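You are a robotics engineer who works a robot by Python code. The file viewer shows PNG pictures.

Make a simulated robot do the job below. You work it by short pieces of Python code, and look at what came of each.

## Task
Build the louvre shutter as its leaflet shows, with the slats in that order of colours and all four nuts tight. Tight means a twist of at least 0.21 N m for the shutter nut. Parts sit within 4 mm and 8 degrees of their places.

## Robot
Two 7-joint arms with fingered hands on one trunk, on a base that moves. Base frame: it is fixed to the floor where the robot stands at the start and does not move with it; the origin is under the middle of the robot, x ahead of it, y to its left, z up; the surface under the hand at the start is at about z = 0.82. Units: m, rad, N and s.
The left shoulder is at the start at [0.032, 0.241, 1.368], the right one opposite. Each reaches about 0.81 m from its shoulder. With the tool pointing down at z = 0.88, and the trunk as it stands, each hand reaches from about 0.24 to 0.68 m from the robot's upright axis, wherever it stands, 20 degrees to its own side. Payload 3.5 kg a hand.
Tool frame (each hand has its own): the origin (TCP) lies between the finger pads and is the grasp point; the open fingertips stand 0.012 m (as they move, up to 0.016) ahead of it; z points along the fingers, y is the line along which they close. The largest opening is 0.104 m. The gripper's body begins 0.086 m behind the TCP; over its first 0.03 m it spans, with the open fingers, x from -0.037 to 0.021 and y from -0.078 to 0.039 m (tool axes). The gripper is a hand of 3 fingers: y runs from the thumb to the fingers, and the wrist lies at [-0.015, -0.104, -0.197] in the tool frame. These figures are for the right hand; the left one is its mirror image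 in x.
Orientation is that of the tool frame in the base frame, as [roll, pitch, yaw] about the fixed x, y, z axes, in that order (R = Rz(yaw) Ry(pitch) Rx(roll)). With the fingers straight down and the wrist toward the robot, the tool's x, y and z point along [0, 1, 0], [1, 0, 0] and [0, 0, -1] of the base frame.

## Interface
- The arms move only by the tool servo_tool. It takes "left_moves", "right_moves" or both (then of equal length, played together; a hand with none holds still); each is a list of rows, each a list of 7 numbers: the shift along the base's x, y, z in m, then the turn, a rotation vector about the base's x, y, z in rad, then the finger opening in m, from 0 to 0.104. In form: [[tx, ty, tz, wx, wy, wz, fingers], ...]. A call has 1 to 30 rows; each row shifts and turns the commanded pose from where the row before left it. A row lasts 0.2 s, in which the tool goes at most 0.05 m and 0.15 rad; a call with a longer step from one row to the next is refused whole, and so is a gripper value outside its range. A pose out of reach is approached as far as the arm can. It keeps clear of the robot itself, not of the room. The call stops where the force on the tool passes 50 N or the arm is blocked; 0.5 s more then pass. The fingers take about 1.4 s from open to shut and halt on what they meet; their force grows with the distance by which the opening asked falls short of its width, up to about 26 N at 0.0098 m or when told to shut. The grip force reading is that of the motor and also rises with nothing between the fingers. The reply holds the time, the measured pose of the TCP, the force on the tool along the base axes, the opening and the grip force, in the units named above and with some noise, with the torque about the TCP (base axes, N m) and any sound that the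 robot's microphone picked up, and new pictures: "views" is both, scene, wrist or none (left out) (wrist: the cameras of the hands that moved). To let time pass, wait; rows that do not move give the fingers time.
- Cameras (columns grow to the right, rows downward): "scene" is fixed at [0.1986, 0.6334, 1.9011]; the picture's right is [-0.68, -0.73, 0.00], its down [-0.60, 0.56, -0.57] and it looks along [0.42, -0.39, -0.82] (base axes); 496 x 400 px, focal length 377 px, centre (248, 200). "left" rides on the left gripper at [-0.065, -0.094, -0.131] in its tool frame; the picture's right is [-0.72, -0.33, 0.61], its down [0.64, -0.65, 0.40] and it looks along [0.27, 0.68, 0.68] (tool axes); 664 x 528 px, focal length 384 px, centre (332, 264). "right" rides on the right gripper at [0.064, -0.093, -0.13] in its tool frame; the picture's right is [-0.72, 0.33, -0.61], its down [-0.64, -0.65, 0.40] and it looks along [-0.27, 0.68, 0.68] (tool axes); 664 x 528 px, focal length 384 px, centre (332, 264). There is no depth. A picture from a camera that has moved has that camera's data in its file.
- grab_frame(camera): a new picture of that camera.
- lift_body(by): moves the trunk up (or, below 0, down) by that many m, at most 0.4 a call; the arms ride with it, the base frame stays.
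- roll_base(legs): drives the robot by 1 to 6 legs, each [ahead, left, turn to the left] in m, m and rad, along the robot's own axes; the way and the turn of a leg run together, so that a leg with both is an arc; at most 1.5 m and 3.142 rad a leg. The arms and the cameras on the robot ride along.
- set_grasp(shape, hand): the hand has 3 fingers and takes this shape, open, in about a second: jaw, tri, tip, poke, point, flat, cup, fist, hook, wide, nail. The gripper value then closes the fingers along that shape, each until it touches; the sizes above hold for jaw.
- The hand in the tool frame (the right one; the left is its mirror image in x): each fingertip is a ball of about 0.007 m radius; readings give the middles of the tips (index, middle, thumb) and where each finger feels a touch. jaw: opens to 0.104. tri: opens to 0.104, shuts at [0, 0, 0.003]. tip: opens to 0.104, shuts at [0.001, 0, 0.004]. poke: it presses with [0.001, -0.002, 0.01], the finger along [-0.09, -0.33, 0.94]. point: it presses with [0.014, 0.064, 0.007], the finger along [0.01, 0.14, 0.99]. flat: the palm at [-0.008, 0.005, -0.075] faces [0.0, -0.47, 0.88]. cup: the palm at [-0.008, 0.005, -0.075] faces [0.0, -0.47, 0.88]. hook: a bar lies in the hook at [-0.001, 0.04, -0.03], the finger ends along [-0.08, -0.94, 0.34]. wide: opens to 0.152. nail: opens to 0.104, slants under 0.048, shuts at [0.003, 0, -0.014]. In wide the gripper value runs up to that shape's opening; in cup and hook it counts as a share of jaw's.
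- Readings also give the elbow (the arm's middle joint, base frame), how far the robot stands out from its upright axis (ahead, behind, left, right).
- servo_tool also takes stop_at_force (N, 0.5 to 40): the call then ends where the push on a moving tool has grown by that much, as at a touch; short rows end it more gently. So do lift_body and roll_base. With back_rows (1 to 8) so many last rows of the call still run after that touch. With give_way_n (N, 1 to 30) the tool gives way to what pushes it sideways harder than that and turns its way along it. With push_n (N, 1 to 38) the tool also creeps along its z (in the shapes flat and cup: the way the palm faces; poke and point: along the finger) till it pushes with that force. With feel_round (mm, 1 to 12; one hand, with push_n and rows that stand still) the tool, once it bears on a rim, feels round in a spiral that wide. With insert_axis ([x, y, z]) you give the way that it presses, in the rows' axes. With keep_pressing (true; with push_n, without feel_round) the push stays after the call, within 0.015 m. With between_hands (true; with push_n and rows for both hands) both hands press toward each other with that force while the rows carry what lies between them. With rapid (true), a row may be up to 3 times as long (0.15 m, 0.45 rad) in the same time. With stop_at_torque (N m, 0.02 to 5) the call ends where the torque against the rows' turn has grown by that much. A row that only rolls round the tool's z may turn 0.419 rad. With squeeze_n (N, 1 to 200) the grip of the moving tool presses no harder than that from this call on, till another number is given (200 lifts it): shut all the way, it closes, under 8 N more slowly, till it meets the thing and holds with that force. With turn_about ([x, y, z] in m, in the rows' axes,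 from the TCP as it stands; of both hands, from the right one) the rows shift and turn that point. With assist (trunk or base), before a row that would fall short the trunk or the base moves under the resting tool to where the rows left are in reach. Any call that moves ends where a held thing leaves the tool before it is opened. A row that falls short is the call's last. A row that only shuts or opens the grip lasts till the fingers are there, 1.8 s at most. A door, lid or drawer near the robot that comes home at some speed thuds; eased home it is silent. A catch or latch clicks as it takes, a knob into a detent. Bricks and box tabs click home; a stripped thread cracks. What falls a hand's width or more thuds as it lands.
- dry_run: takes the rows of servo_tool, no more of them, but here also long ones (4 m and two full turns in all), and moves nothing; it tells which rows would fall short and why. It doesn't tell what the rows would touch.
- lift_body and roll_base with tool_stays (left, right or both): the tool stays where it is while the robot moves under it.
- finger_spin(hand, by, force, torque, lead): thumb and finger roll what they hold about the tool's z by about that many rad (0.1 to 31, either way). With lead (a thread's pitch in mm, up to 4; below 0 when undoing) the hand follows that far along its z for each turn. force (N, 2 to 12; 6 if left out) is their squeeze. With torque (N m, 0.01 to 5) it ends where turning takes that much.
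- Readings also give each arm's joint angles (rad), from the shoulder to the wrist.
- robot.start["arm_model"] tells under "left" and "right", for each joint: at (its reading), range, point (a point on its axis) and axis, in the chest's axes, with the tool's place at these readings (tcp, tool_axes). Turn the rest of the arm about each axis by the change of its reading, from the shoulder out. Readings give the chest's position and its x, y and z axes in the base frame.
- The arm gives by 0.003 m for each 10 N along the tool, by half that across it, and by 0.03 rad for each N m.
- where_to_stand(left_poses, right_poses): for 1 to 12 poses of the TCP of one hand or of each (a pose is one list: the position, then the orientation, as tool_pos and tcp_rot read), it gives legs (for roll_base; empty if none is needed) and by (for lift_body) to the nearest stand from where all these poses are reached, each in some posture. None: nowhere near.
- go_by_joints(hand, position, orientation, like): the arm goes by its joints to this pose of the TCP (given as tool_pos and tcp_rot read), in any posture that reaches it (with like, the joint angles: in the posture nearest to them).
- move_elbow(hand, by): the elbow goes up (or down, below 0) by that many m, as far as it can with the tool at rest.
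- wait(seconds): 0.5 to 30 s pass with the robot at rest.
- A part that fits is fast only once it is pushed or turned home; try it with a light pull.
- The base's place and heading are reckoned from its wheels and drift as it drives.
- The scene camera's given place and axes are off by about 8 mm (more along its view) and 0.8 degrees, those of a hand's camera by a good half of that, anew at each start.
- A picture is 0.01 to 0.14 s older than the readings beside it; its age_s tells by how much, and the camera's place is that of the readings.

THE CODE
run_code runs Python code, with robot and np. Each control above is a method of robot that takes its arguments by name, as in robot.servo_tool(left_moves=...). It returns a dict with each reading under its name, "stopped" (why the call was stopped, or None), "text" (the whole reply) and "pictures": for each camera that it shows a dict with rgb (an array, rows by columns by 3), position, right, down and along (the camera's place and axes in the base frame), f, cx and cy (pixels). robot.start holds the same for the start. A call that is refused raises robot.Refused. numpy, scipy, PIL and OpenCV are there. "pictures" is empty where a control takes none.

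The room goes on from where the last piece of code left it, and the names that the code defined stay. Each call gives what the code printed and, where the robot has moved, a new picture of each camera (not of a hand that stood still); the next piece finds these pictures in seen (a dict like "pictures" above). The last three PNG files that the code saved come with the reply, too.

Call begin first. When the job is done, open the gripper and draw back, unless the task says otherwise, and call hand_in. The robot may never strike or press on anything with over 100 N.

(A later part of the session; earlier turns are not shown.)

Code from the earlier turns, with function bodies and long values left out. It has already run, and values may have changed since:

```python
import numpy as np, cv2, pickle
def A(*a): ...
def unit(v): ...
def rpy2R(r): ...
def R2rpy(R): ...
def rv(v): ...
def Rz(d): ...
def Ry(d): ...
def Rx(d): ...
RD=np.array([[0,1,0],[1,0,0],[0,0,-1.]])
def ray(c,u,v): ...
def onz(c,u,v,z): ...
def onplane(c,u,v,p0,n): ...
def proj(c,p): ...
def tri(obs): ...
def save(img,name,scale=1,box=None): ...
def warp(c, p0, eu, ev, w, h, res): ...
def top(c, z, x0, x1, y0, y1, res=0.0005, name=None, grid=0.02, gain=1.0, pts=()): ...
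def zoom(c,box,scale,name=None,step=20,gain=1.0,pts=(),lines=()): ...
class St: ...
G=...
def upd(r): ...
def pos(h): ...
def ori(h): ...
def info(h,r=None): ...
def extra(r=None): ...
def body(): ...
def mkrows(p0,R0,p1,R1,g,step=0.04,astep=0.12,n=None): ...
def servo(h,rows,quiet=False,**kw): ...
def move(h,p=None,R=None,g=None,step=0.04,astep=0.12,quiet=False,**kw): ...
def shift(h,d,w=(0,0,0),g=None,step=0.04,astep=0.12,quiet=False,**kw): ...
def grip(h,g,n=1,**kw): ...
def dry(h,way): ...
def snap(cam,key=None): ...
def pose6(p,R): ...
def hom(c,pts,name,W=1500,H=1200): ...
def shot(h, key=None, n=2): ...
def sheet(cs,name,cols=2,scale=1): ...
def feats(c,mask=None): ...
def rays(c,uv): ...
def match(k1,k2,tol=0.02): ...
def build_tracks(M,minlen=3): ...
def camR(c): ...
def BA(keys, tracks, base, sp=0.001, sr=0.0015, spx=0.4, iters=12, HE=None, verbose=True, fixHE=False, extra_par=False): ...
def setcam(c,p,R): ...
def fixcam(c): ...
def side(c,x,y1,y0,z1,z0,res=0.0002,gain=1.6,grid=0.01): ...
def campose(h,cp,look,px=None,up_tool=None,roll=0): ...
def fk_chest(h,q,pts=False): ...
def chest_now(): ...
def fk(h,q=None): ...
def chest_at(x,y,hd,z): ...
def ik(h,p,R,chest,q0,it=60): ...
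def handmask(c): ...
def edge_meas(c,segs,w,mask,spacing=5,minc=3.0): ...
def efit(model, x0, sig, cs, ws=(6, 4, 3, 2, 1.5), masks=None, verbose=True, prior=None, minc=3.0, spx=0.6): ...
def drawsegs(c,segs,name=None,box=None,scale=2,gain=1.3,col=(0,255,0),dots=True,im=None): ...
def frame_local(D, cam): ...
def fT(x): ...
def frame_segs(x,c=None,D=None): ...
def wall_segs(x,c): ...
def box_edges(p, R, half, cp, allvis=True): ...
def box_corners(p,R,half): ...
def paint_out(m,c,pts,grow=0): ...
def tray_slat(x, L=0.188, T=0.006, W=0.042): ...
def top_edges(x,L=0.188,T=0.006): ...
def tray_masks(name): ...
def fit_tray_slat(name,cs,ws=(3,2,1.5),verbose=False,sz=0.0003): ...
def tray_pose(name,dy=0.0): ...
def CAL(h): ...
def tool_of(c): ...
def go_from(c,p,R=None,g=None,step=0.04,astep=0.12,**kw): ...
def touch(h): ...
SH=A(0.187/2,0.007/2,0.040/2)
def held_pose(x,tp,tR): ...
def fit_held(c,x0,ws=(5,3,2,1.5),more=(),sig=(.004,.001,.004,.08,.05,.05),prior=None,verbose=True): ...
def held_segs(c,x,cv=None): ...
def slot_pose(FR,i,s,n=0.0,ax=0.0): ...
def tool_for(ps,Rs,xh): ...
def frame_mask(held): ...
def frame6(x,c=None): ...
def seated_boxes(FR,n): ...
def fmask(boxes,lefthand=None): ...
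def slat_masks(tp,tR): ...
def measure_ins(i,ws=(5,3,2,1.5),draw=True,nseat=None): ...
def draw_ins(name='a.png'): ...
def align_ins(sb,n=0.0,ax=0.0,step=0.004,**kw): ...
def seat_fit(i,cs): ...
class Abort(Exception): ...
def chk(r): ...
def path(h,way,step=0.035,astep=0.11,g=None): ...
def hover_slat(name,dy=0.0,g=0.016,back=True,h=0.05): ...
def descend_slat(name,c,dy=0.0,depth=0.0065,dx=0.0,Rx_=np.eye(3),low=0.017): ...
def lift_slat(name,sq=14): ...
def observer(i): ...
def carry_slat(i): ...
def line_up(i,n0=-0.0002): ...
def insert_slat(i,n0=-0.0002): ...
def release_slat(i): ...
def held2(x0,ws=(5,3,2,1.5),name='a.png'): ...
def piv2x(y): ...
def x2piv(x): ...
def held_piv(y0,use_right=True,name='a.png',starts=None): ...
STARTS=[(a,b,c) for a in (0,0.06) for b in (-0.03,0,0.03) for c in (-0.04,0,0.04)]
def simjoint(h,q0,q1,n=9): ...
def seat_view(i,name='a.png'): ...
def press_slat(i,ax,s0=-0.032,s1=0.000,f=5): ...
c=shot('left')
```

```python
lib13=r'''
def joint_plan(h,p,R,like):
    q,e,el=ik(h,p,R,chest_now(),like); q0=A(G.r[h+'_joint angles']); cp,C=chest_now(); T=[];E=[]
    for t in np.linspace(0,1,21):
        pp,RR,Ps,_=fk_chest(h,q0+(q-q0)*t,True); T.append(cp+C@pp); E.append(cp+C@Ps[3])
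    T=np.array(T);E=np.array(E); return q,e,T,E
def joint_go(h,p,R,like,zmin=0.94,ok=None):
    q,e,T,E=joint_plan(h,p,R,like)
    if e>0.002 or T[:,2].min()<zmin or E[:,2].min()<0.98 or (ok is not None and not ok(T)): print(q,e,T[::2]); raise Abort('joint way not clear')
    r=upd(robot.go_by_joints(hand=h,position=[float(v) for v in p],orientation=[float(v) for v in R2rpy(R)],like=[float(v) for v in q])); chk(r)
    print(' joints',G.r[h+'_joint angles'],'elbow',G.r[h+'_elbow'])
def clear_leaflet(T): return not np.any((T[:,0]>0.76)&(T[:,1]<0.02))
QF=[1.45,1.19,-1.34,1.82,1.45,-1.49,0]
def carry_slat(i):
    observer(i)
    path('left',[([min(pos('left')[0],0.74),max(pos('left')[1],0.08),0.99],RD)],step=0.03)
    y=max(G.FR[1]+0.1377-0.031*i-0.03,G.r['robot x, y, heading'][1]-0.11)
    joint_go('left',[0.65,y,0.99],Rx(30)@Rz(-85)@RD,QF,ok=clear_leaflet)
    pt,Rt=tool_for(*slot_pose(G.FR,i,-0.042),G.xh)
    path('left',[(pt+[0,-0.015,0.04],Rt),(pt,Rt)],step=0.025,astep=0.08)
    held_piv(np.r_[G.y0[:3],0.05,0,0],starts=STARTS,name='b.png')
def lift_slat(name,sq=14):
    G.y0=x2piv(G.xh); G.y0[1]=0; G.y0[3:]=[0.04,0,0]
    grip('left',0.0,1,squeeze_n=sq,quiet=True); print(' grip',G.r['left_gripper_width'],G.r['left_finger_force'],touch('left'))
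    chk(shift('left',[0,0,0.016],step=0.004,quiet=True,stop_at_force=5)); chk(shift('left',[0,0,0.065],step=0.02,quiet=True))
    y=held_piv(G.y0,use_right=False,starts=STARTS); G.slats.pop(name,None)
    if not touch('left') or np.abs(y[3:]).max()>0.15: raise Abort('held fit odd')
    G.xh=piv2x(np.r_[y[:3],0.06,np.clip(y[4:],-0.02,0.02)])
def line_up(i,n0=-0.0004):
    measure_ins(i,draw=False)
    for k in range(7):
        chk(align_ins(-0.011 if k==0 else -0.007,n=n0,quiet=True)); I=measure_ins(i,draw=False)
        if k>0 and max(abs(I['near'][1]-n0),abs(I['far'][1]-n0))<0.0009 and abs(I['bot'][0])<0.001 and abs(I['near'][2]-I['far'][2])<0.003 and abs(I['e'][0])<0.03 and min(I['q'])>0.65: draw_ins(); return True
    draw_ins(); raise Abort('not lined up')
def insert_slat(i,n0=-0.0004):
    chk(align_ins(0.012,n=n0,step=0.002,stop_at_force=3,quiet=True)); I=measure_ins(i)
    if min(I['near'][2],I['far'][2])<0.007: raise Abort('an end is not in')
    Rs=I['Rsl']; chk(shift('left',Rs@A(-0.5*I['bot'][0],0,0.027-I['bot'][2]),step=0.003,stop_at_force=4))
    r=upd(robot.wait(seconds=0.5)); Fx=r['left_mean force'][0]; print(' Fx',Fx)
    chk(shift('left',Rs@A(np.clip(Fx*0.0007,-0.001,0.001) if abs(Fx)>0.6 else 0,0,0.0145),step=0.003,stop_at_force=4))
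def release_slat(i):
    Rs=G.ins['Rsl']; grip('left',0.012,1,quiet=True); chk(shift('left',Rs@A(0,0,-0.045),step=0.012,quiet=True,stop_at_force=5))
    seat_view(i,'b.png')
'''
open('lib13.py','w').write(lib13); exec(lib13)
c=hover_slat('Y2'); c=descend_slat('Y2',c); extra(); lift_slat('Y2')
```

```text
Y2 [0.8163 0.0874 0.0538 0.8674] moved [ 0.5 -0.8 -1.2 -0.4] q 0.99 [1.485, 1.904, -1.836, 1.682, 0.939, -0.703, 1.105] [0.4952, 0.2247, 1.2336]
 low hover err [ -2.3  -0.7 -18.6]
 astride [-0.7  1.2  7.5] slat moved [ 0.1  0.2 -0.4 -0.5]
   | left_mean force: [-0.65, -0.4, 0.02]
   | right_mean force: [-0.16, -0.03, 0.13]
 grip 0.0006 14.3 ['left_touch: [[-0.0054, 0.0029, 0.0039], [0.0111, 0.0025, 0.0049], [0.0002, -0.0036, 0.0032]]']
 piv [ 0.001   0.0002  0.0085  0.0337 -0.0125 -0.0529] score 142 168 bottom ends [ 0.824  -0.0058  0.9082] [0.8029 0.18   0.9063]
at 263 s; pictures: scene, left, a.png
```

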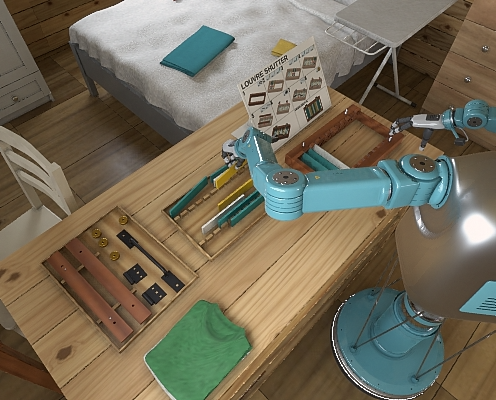

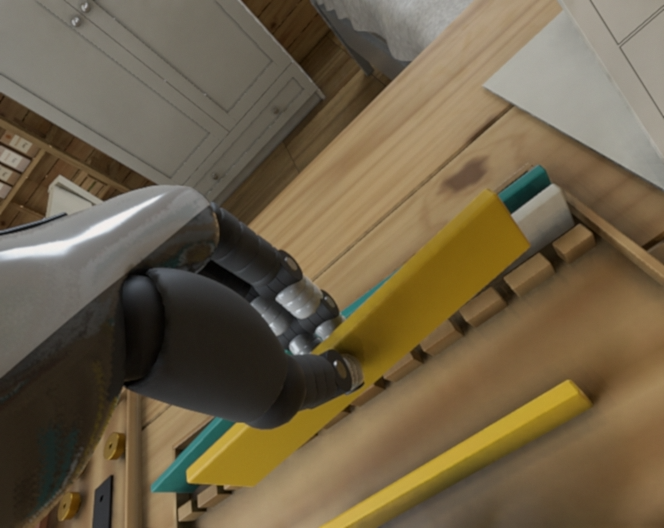

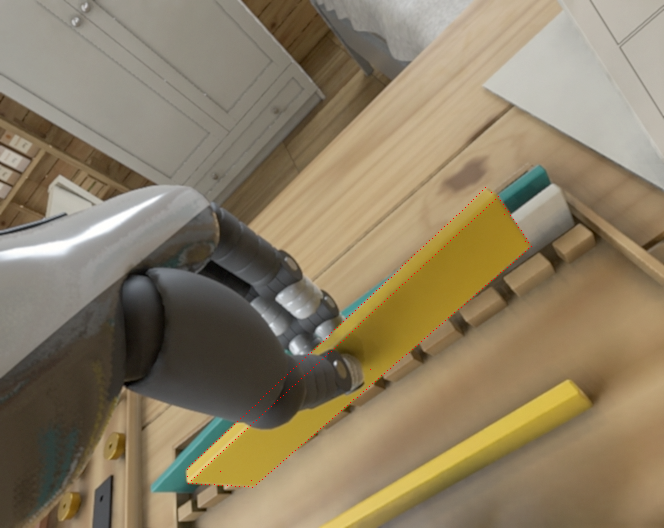

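```python
carry_slat(3); line_up(3)
```

```text
joints [1.497, 1.133, -1.384, 1.775, 1.457, -1.485, 0.012] elbow [0.6113, 0.0309, 1.2069]
 piv [ 0.0011  0.0003  0.0089  0.0461 -0.0277 -0.0344] score 173 209 bottom ends [ 0.5539 -0.3023  0.8788] [ 0.7409 -0.2985  0.8787]
frame [ 0.6486 -0.3321  0.0004  0.8658] n 191/0.77 232/0.92 slat q 0.84 R-L [-0.2  0.1 -3.3  0.4]
 xh [ 0.0007 -0.0013  0.012   0.0803 -0.023  -0.0374]  mono diff [-0.   0.1  0.1  1.2  1.7 -1.2]
 bottom near [ -1.3   2.9 -19.7] far [ -1.3  -0.4 -18.2] rot deg [ 1.02 -0.48 -1.03]
frame [ 0.6482 -0.3315 -0.0014  0.8661] n 187/0.79 233/0.93 slat q 0.84 R-L [ 0.2 -0.6 -1.8  0.1]
 xh [ 0.0007 -0.0013  0.012   0.0811 -0.0235 -0.0372]  mono diff [-0.   0.   0.   0.7  2.1 -1.5]
 bottom near [  0.9   0.  -13.4] far [  0.9  -1.2 -13. ] rot deg [ 0.16 -0.11 -0.37]
frame [ 0.6478 -0.3312 -0.0002  0.8661] n 191/0.79 233/0.93 slat q 0.78 R-L [ 0.6 -0.9 -2.9  0.1]
 xh [ 0.0007 -0.0014  0.0121  0.0813 -0.0159 -0.0822]  mono diff [-0.1  0.3  0.4  3.   0.7 -0.6]
 bottom near [-0.3  2.5 -6.6] far [-0.5 -4.9 -7.3] rot deg [-0.19  0.23 -2.28]
frame [ 0.6486 -0.3325 -0.0003  0.8665] n 193/0.82 233/0.94 slat q 0.81 R-L [-0.2  0.4 -2.8 -0.3]
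 xh [ 0.0008 -0.0017  0.0117  0.0783 -0.0216 -0.0779]  mono diff [-0.1  0.2  0.2  2.5  5.6 -4.3]
 bottom near [ 0.3 -0.1 -8.7] far [ 0.3  0.5 -7.3] rot deg [-0.21 -0.44  0.19]
at 277 s; pictures: scene, right, left, b.png, a.png
```

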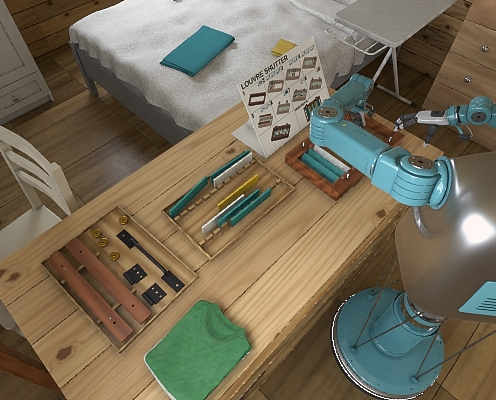

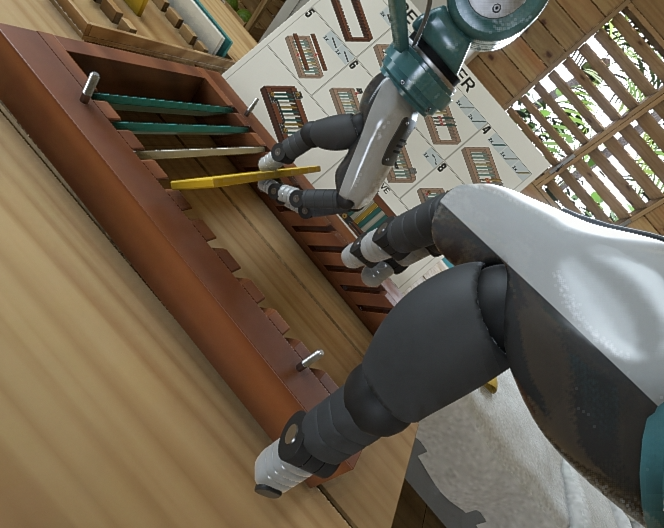

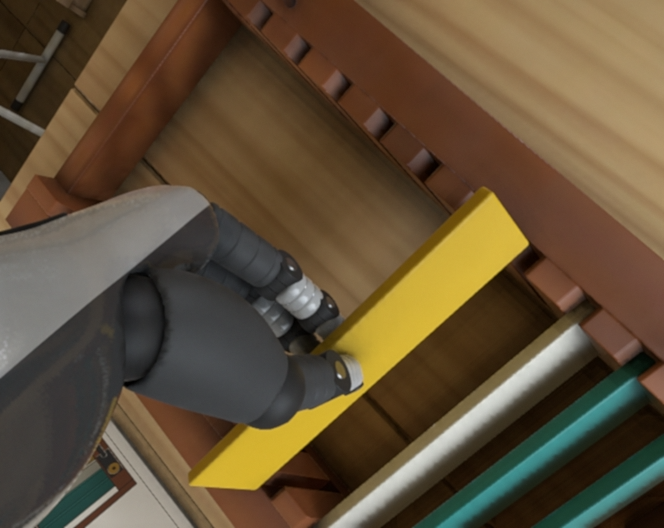

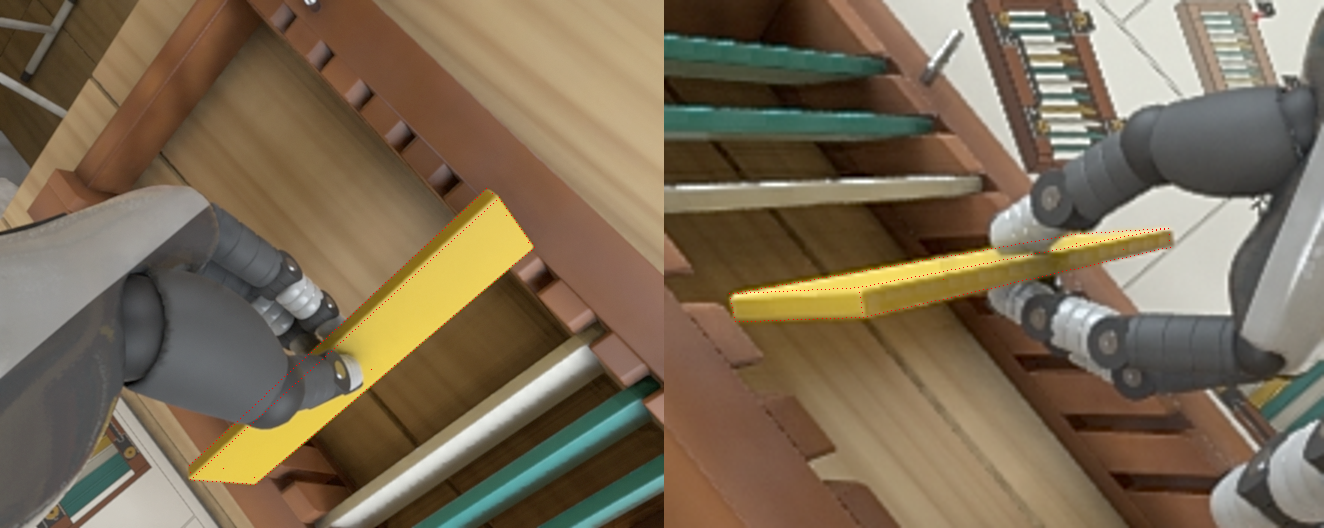

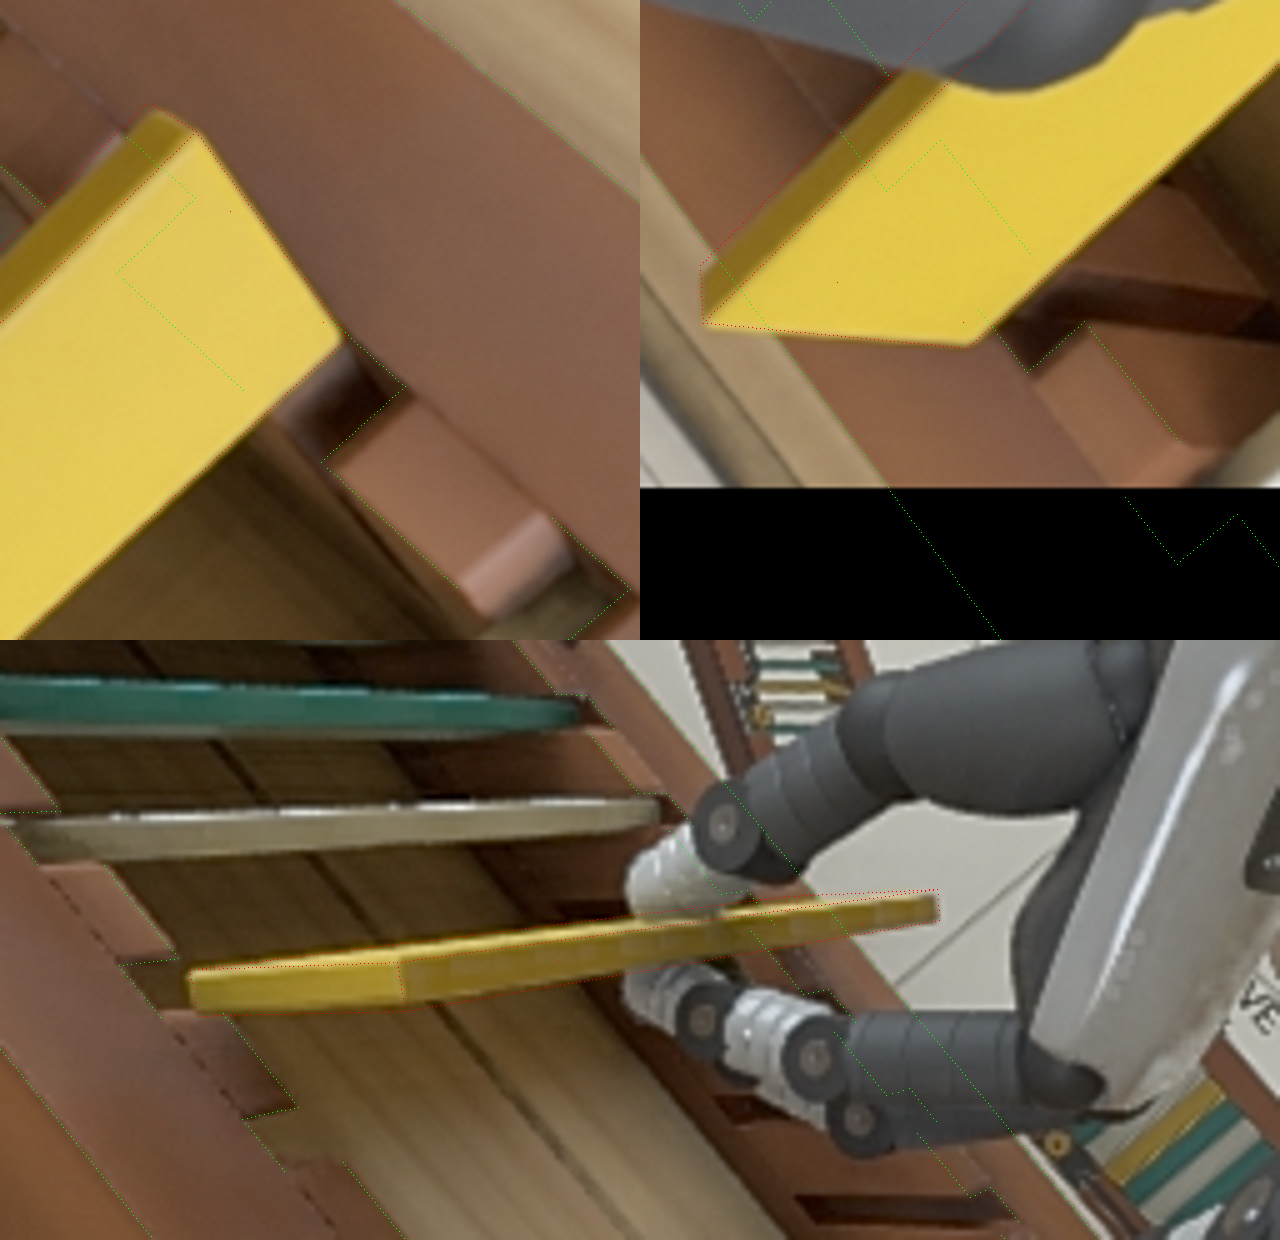

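```python
insert_slat(3); release_slat(3)
```

```text
frame [ 0.648  -0.332  -0.0003  0.8653] n 181/0.78 231/0.93 slat q 0.63 R-L [ 0.5 -0.1 -2.6  0.9]
 xh [ 0.0006 -0.0011  0.0107  0.049  -0.0617 -0.0777]  mono diff [ 0.1 -0.4 -0.4 16.  17.4  1.6]
 bottom near [-0.4 -1.4  5.9] far [-0.6 -1.1 13.3] rot deg [-1.26 -2.28  0.05]
Traceback (most recent call last):
  File "code58", line 2, in <module>
    insert_slat(3); release_slat(3)
    ~~~~~~~~~~~^^^
Abort: an end is not in
at 280 s; pictures: scene, left, a.png
```

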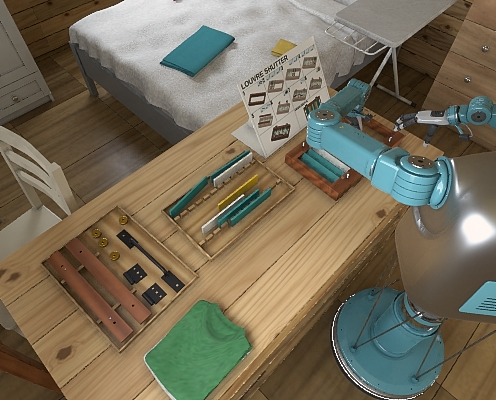

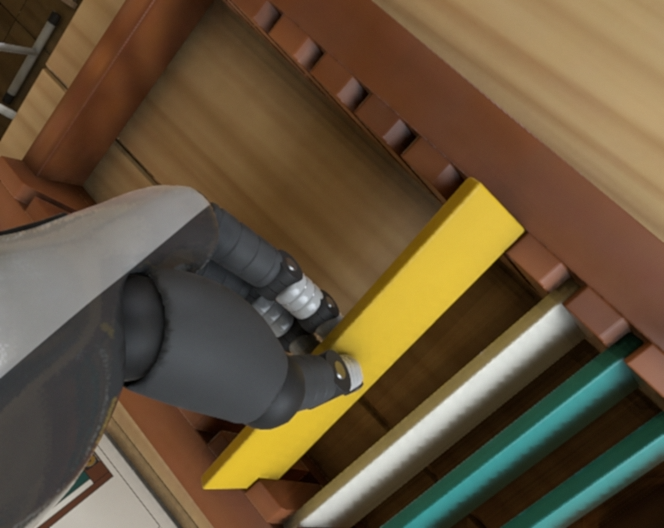

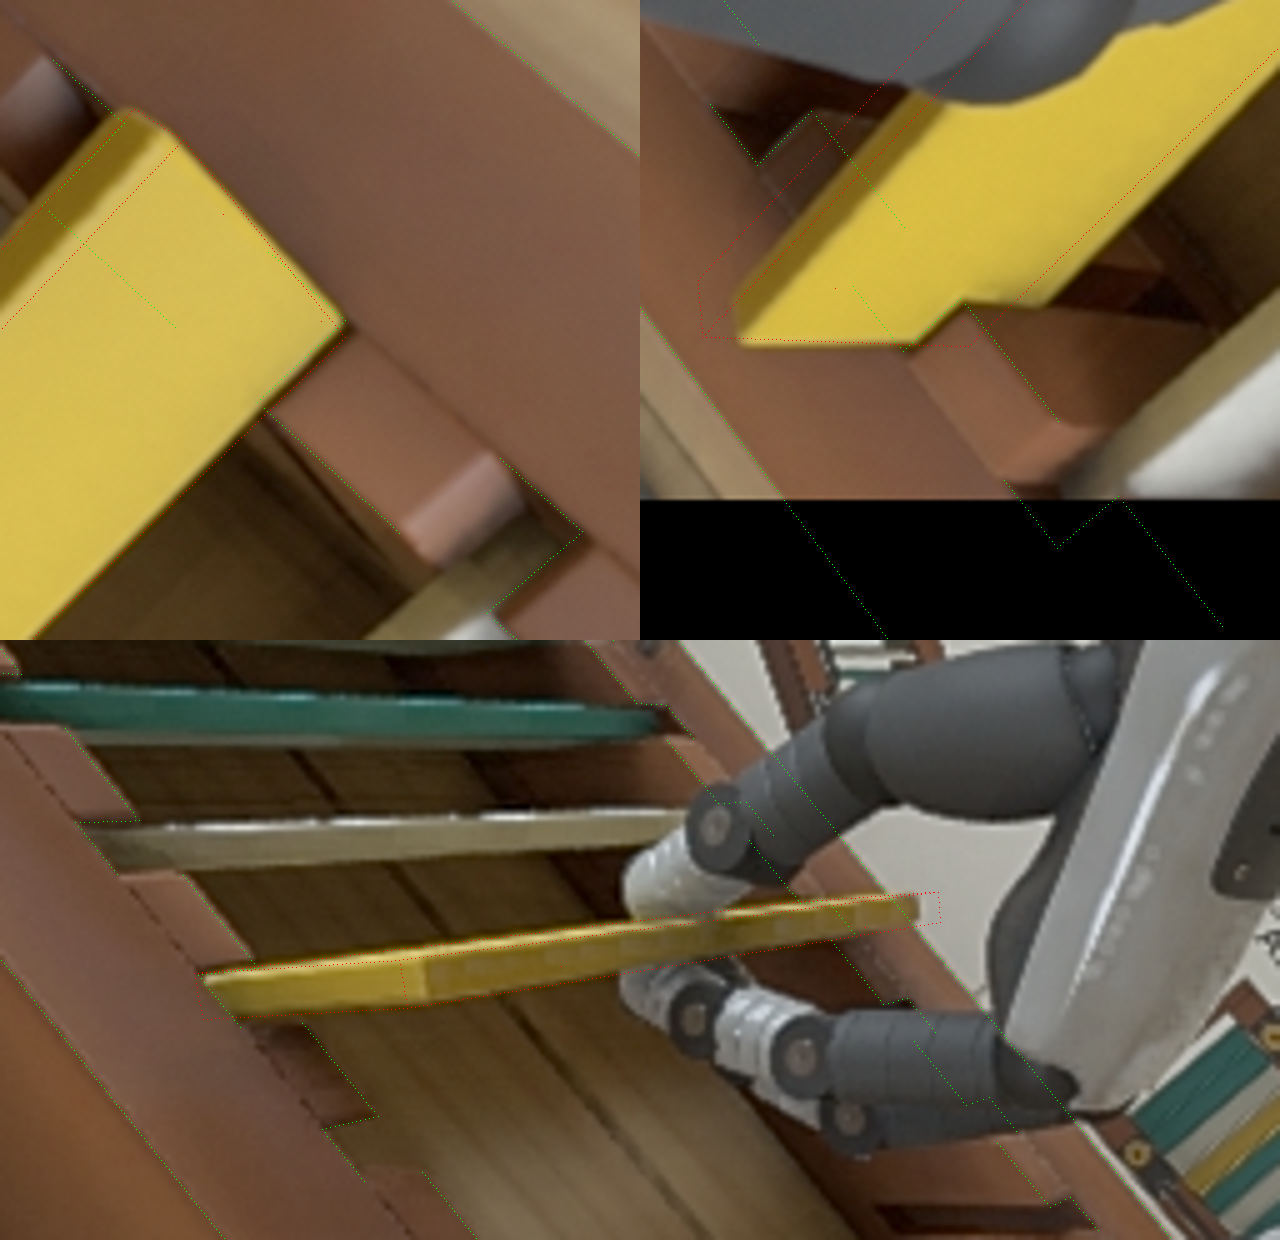

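```python
info('left'); print(touch('left'))
y=held_piv(np.r_[0.0011,0.0003,0.0089,0.07,-0.11,-0.08],starts=STARTS,name='b.png')
I=measure_ins(3,ws=(3,2,1.5))
```

```text
L t 280.4 p [0.6476, -0.2994, 0.8831] rpy [-144.3    1.6   -4.2] F [2.3, -1.5, 0.1] M [-0.01, 0.06, 0.05] w 0.0001 gf 13.7 
['left_touch: [[-0.006, 0.0027, 0.0037], [0.0105, 0.0015, 0.0048], [-0.0001, -0.004, 0.0027]]']
 piv [ 0.0012  0.      0.0085  0.0235 -0.1061 -0.0744] score 176 209 bottom ends [ 0.5532 -0.2837  0.8643] [ 0.7395 -0.2748  0.8513]
frame [ 0.648  -0.3321 -0.0003  0.8653] n 179/0.78 232/0.93 slat q 0.88 R-L [ 0.5 -0.  -2.7  0.9]
 xh [ 0.0001 -0.0014  0.0125  0.0262 -0.1007 -0.0785]  mono diff [-0.1  0.2  0.3  4.4  4.9 -3.8]
 bottom near [-1.4 -1.5  3.9] far [-2.  -0.8 18.8] rot deg [-2.5  -4.56  0.1 ]
at 282 s; pictures: scene, b.png, a.png
```

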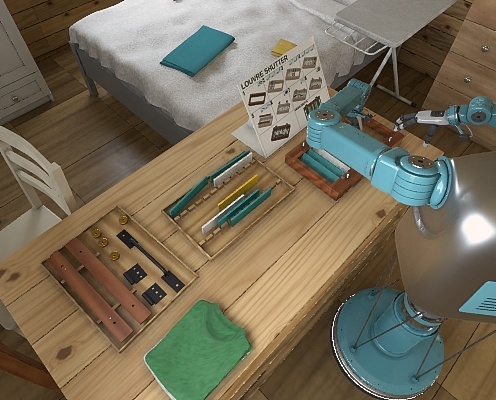

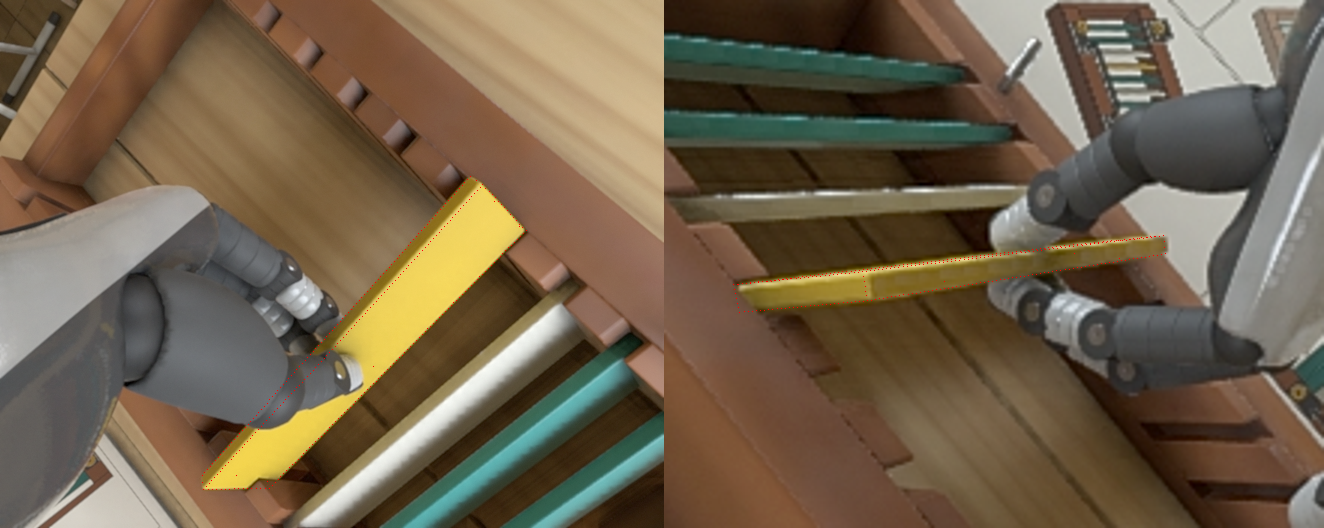

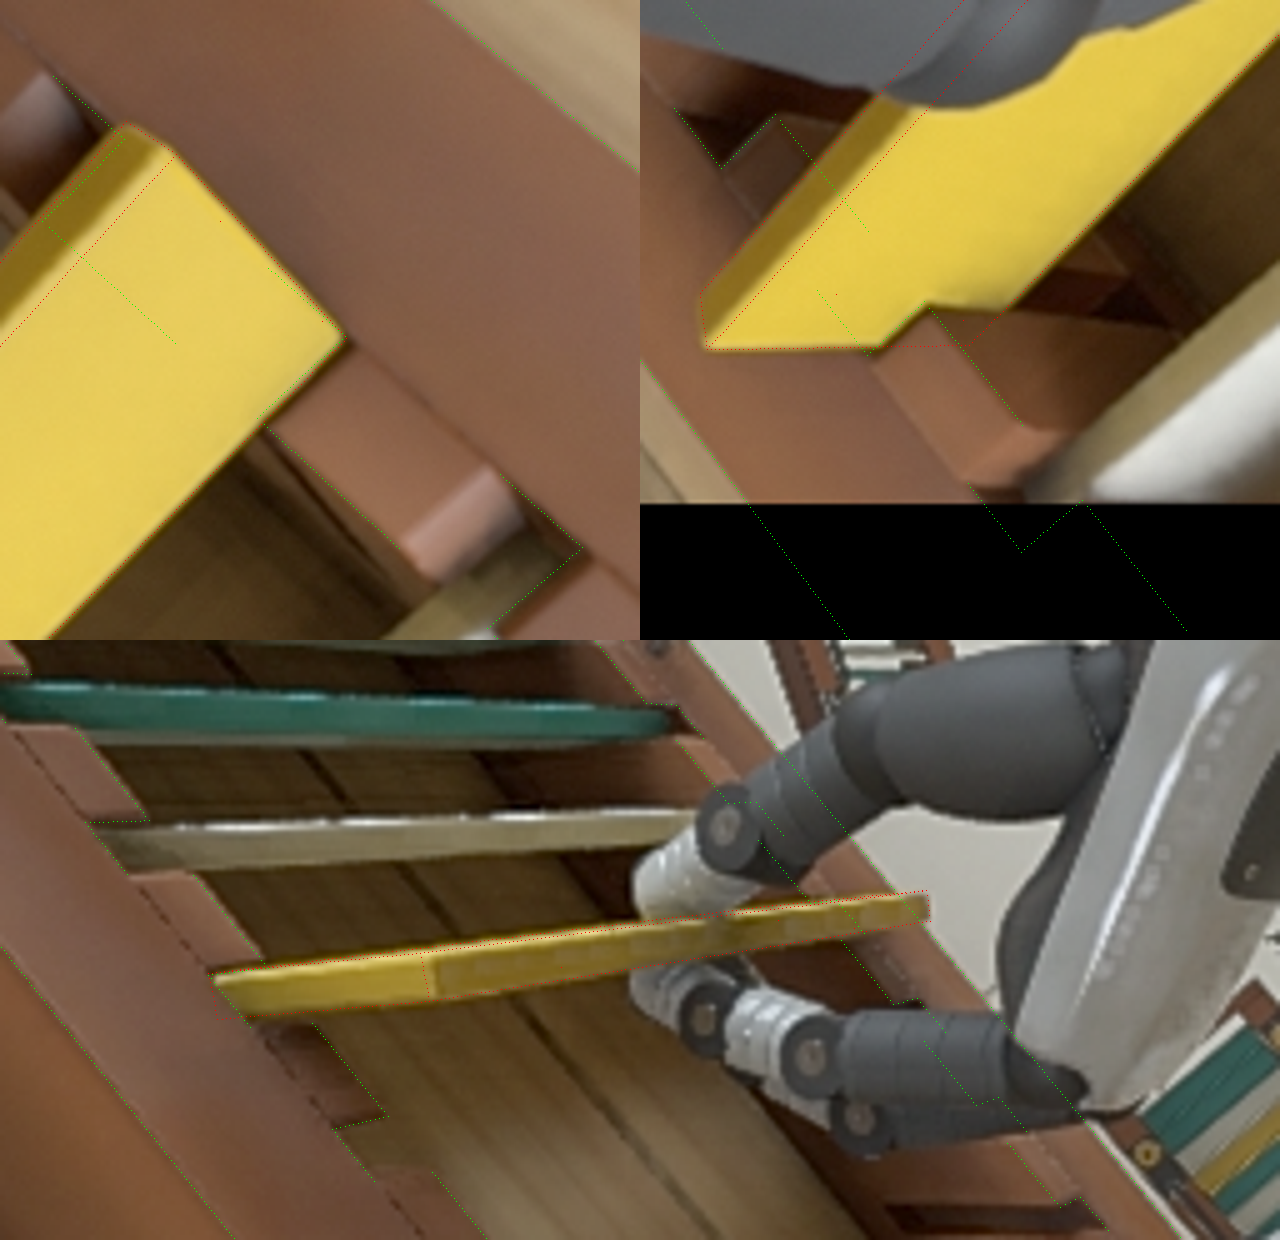

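```python
def meas2(i,**kw):
    held_piv(np.r_[G.y0[:3],G.xh[3:]],starts=[(0,b,c) for b in (-0.05,0,0.05) for c in (-0.03,0,0.03)],name='b.png'); return measure_ins(i,ws=(3,2,1.5),**kw)
G.y0=A(0.0011,0.0002,0.0087,0,0,0)
Rs=G.ins['Rsl']
align_ins(0.000,n=0.0003,step=0.002,stop_at_force=4); I=meas2(3)
```

```text
L t 284.1 p [0.648, -0.3084, 0.8899] rpy [-141.5   -1.5   -7.2] F [-1.4, 0.2, -1.4] M [-0.01, 0.08, 0.04] w 0.0001 gf 13.5 
   | left_touch: [[-0.0052, 0.0031, 0.0044], [0.0111, 0.0021, 0.0032], [0.0001, -0.004, 0.0033]]
   | left joints allow a turn about the tool's z of: [0.873, -1.571]
 piv [ 0.0007  0.0006  0.0086  0.0994 -0.125  -0.0795] score 165 213 bottom ends [ 0.5556 -0.2875  0.8686] [ 0.7425 -0.2844  0.8658]
frame [ 0.6489 -0.3319 -0.      0.8667] n 179/0.76 232/0.94 slat q 0.78 R-L [-0.5 -0.2 -3.  -0.5]
 xh [-0.0004 -0.0018  0.0121  0.0992 -0.124  -0.0788]  mono diff [ 0.  -0.1 -0.1 -0.3  0.3 -0.2]
 bottom near [ 0.1 -1.  -1.5] far [ 0.1 -1.4  2.5] rot deg [ 4.07 -1.24 -0.08]
at 286 s; pictures: scene, left, b.png, a.png
```

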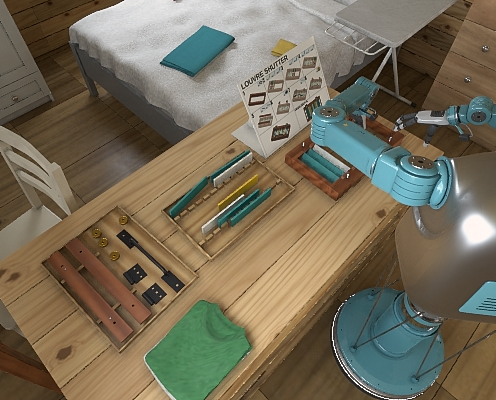

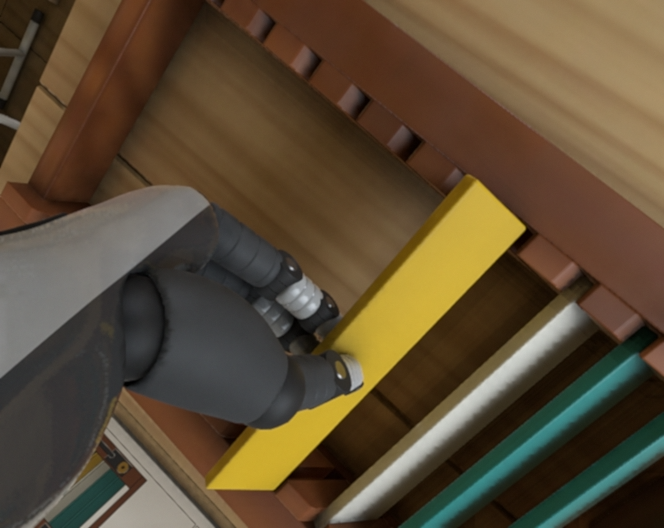

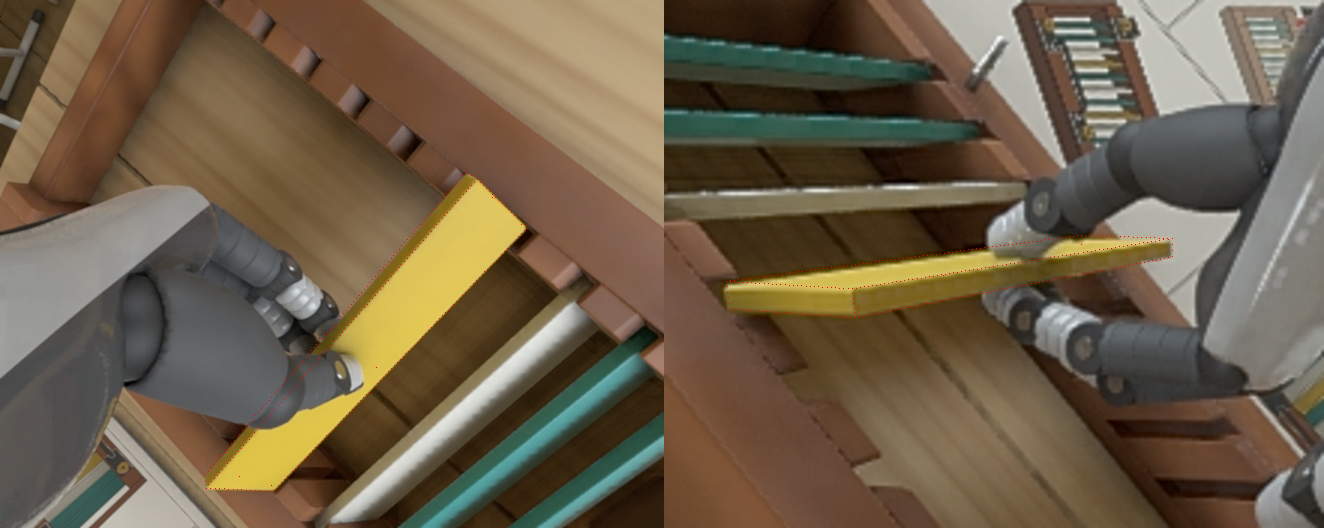

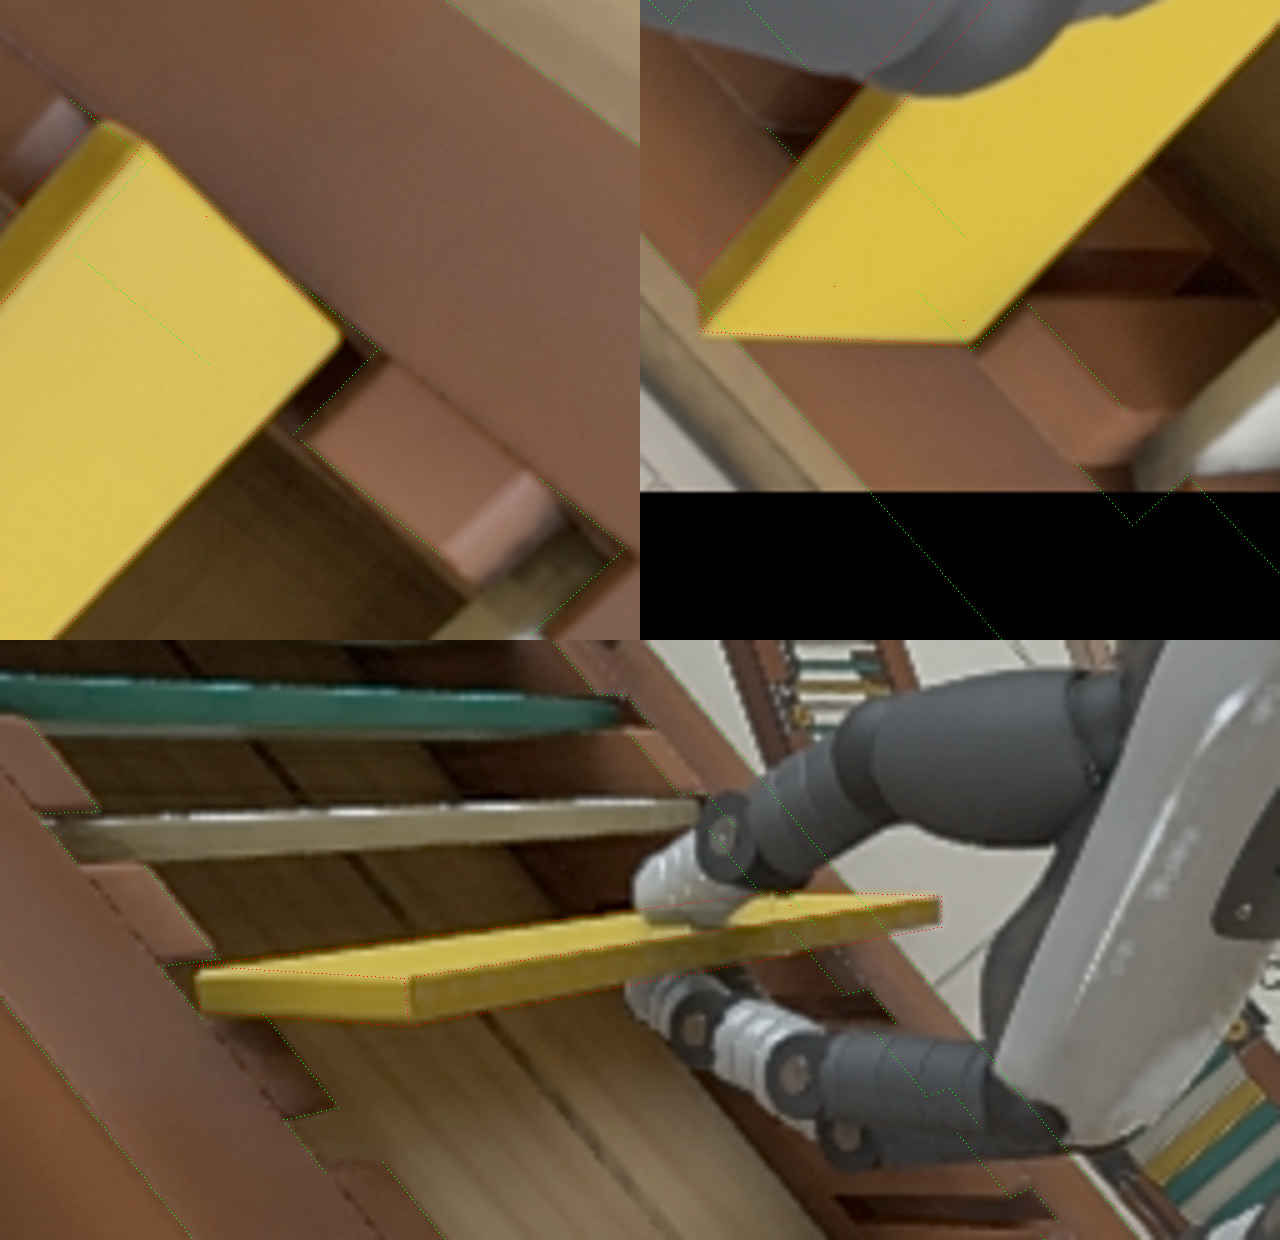

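```python
align_ins(-0.004,n=0.0005,step=0.002,stop_at_force=4,quiet=True); I=measure_ins(3,draw=False)
def good(I,n0): return min(I['near'][1],I['far'][1])>n0-0.0009 and max(I['near'][1],I['far'][1])<n0+0.0013 and abs(I['bot'][0])<0.001 and abs(I['near'][2]-I['far'][2])<0.003 and abs(I['e'][0])<0.035 and min(I['q'])>0.65
for k in range(4):
    if good(I,0.0005): break
    align_ins(-0.006,n=0.0005,quiet=True); I=measure_ins(3,draw=False)
assert good(I,0.0005)
insert_slat(3,n0=0.0004); release_slat(3)
```

```text
frame [ 0.6485 -0.3321  0.0009  0.8659] n 175/0.79 233/0.94 slat q 0.61 R-L [-0.1 -0.  -3.8  0.3]
 xh [-0.0001 -0.0019  0.0123  0.0893 -0.1387 -0.0673]  mono diff [-0.3  0.3  0.3 30.7 11.1 -6.6]
 bottom near [-0.1 -0.8 -4.1] far [-0.1  2.1 -2.8] rot deg [-0.29 -0.4   0.88]
frame [ 0.6488 -0.3324 -0.0017  0.8666] n 176/0.76 233/0.93 slat q 0.67 R-L [-0.4  0.3 -1.6 -0.3]
 xh [ 0.0001 -0.0019  0.012   0.0845 -0.1547 -0.0501]  mono diff [ 0.  -0.3 -0.2 29.4  5.   0.4]
 bottom near [-1.2 -1.  -7.3] far [-1.3  2.5 -3.8] rot deg [-0.44 -1.08  1.08]
frame [ 0.6484 -0.3321 -0.0024  0.866 ] n 171/0.76 233/0.93 slat q 0.64 R-L [-0.1 -0.1 -0.8  0.3]
 xh [ 0.0001 -0.002   0.0118  0.0795 -0.165  -0.0224]  mono diff [ 0.2 -0.4 -0.6 25.3  5.5  3.1]
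 bottom near [-0.6 -1.  -7.9] far [-0.7  3.5 -5.1] rot deg [-0.11 -0.86  1.39]
frame [ 0.6485 -0.3318 -0.0013  0.8661] n 167/0.70 233/0.93 slat q 0.70 R-L [-0.1 -0.3 -1.8  0.1]
 xh [ 0.0002 -0.0021  0.0117  0.0754 -0.1687 -0.0104]  mono diff [-0.1 -0.2  0.1 34.2  1.9  0. ]
 bottom near [-0.7 -1.2 -6.2] far [-0.8  1.2 -5.9] rot deg [ 0.11 -0.09  0.72]
frame [ 0.6486 -0.3317 -0.0012  0.8659] n 163/0.72 235/0.93 slat q 0.60 R-L [-0.2 -0.5 -1.8  0.4]
 xh [-0.0009 -0.0026  0.0113  0.1096 -0.168  -0.0009]  mono diff [-0.1  0.3  0.3 -4.8  2.5 -4. ]
 bottom near [-0.8 -2.2 -6. ] far [-0.8 -0.5 -6. ] rot deg [1.64 0.   0.49]
Traceback (most recent call last):
  File "code61", line 7, in <module>
    assert good(I,0.0005)
           ~~~~^^^^^^^^^^
AssertionError
at 295 s; pictures: scene, left
```

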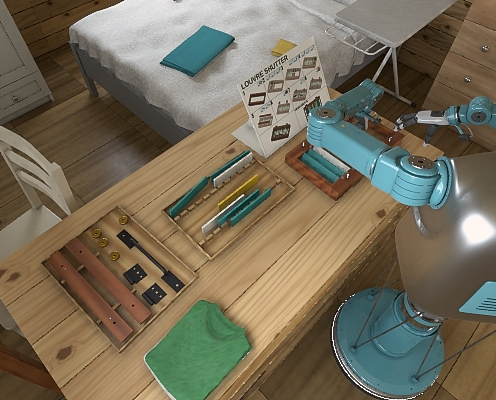

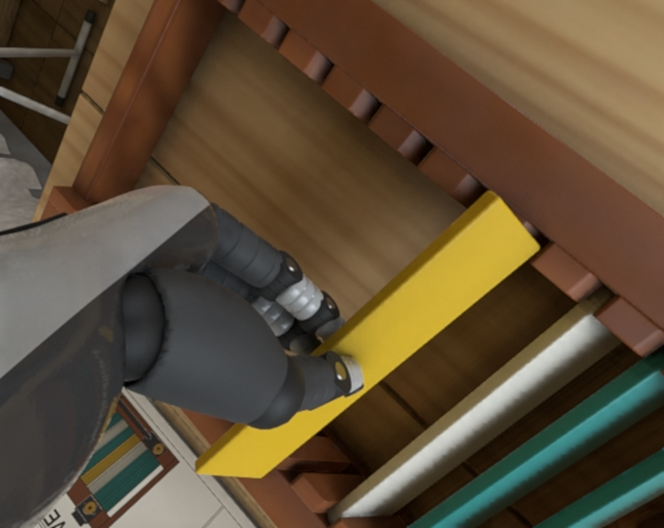

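```python
draw_ins('c.png')
y=held_piv(np.r_[G.y0[:3],0.07,-0.1,-0.02],starts=[(a,b,c) for a in (0,0.04) for b in (-0.08,-0.04,0,0.04,0.08) for c in (-0.04,0,0.04)],name='b.png')
I=measure_ins(3,ws=(3,2,1.5)); print(G.r['left_fingertips'],touch('left'))
```

```text
piv [ 0.0008  0.0004  0.0089  0.0872 -0.0655  0.0036] score 176 211 bottom ends [ 0.5582 -0.2833  0.8632] [ 0.7442 -0.2974  0.8766]
frame [ 0.6487 -0.3317 -0.0017  0.8657] n 165/0.65 231/0.94 slat q 0.80 R-L [-0.2 -0.4 -1.4  0.5]
 xh [-0.0002 -0.0021  0.0121  0.0816 -0.065   0.0057]  mono diff [ 0.  -0.2 -0.3 -1.4 -0.2  0. ]
 bottom near [ 2.6 -1.6  4. ] far [  1.6   0.9 -15.2] rot deg [0.05 5.89 0.75]
[[-0.0078, 0.0056, 0.0052], [0.0109, 0.0069, 0.0044], [0.0005, -0.0096, 0.0027]] ['left_touch: [[-0.0074, 0.002, 0.0036], [0.0115, 0.0019, 0.0039], [-0.0006, -0.0053, 0.0039]]']
at 297 s; pictures: scene, c.png, b.png, a.png
```

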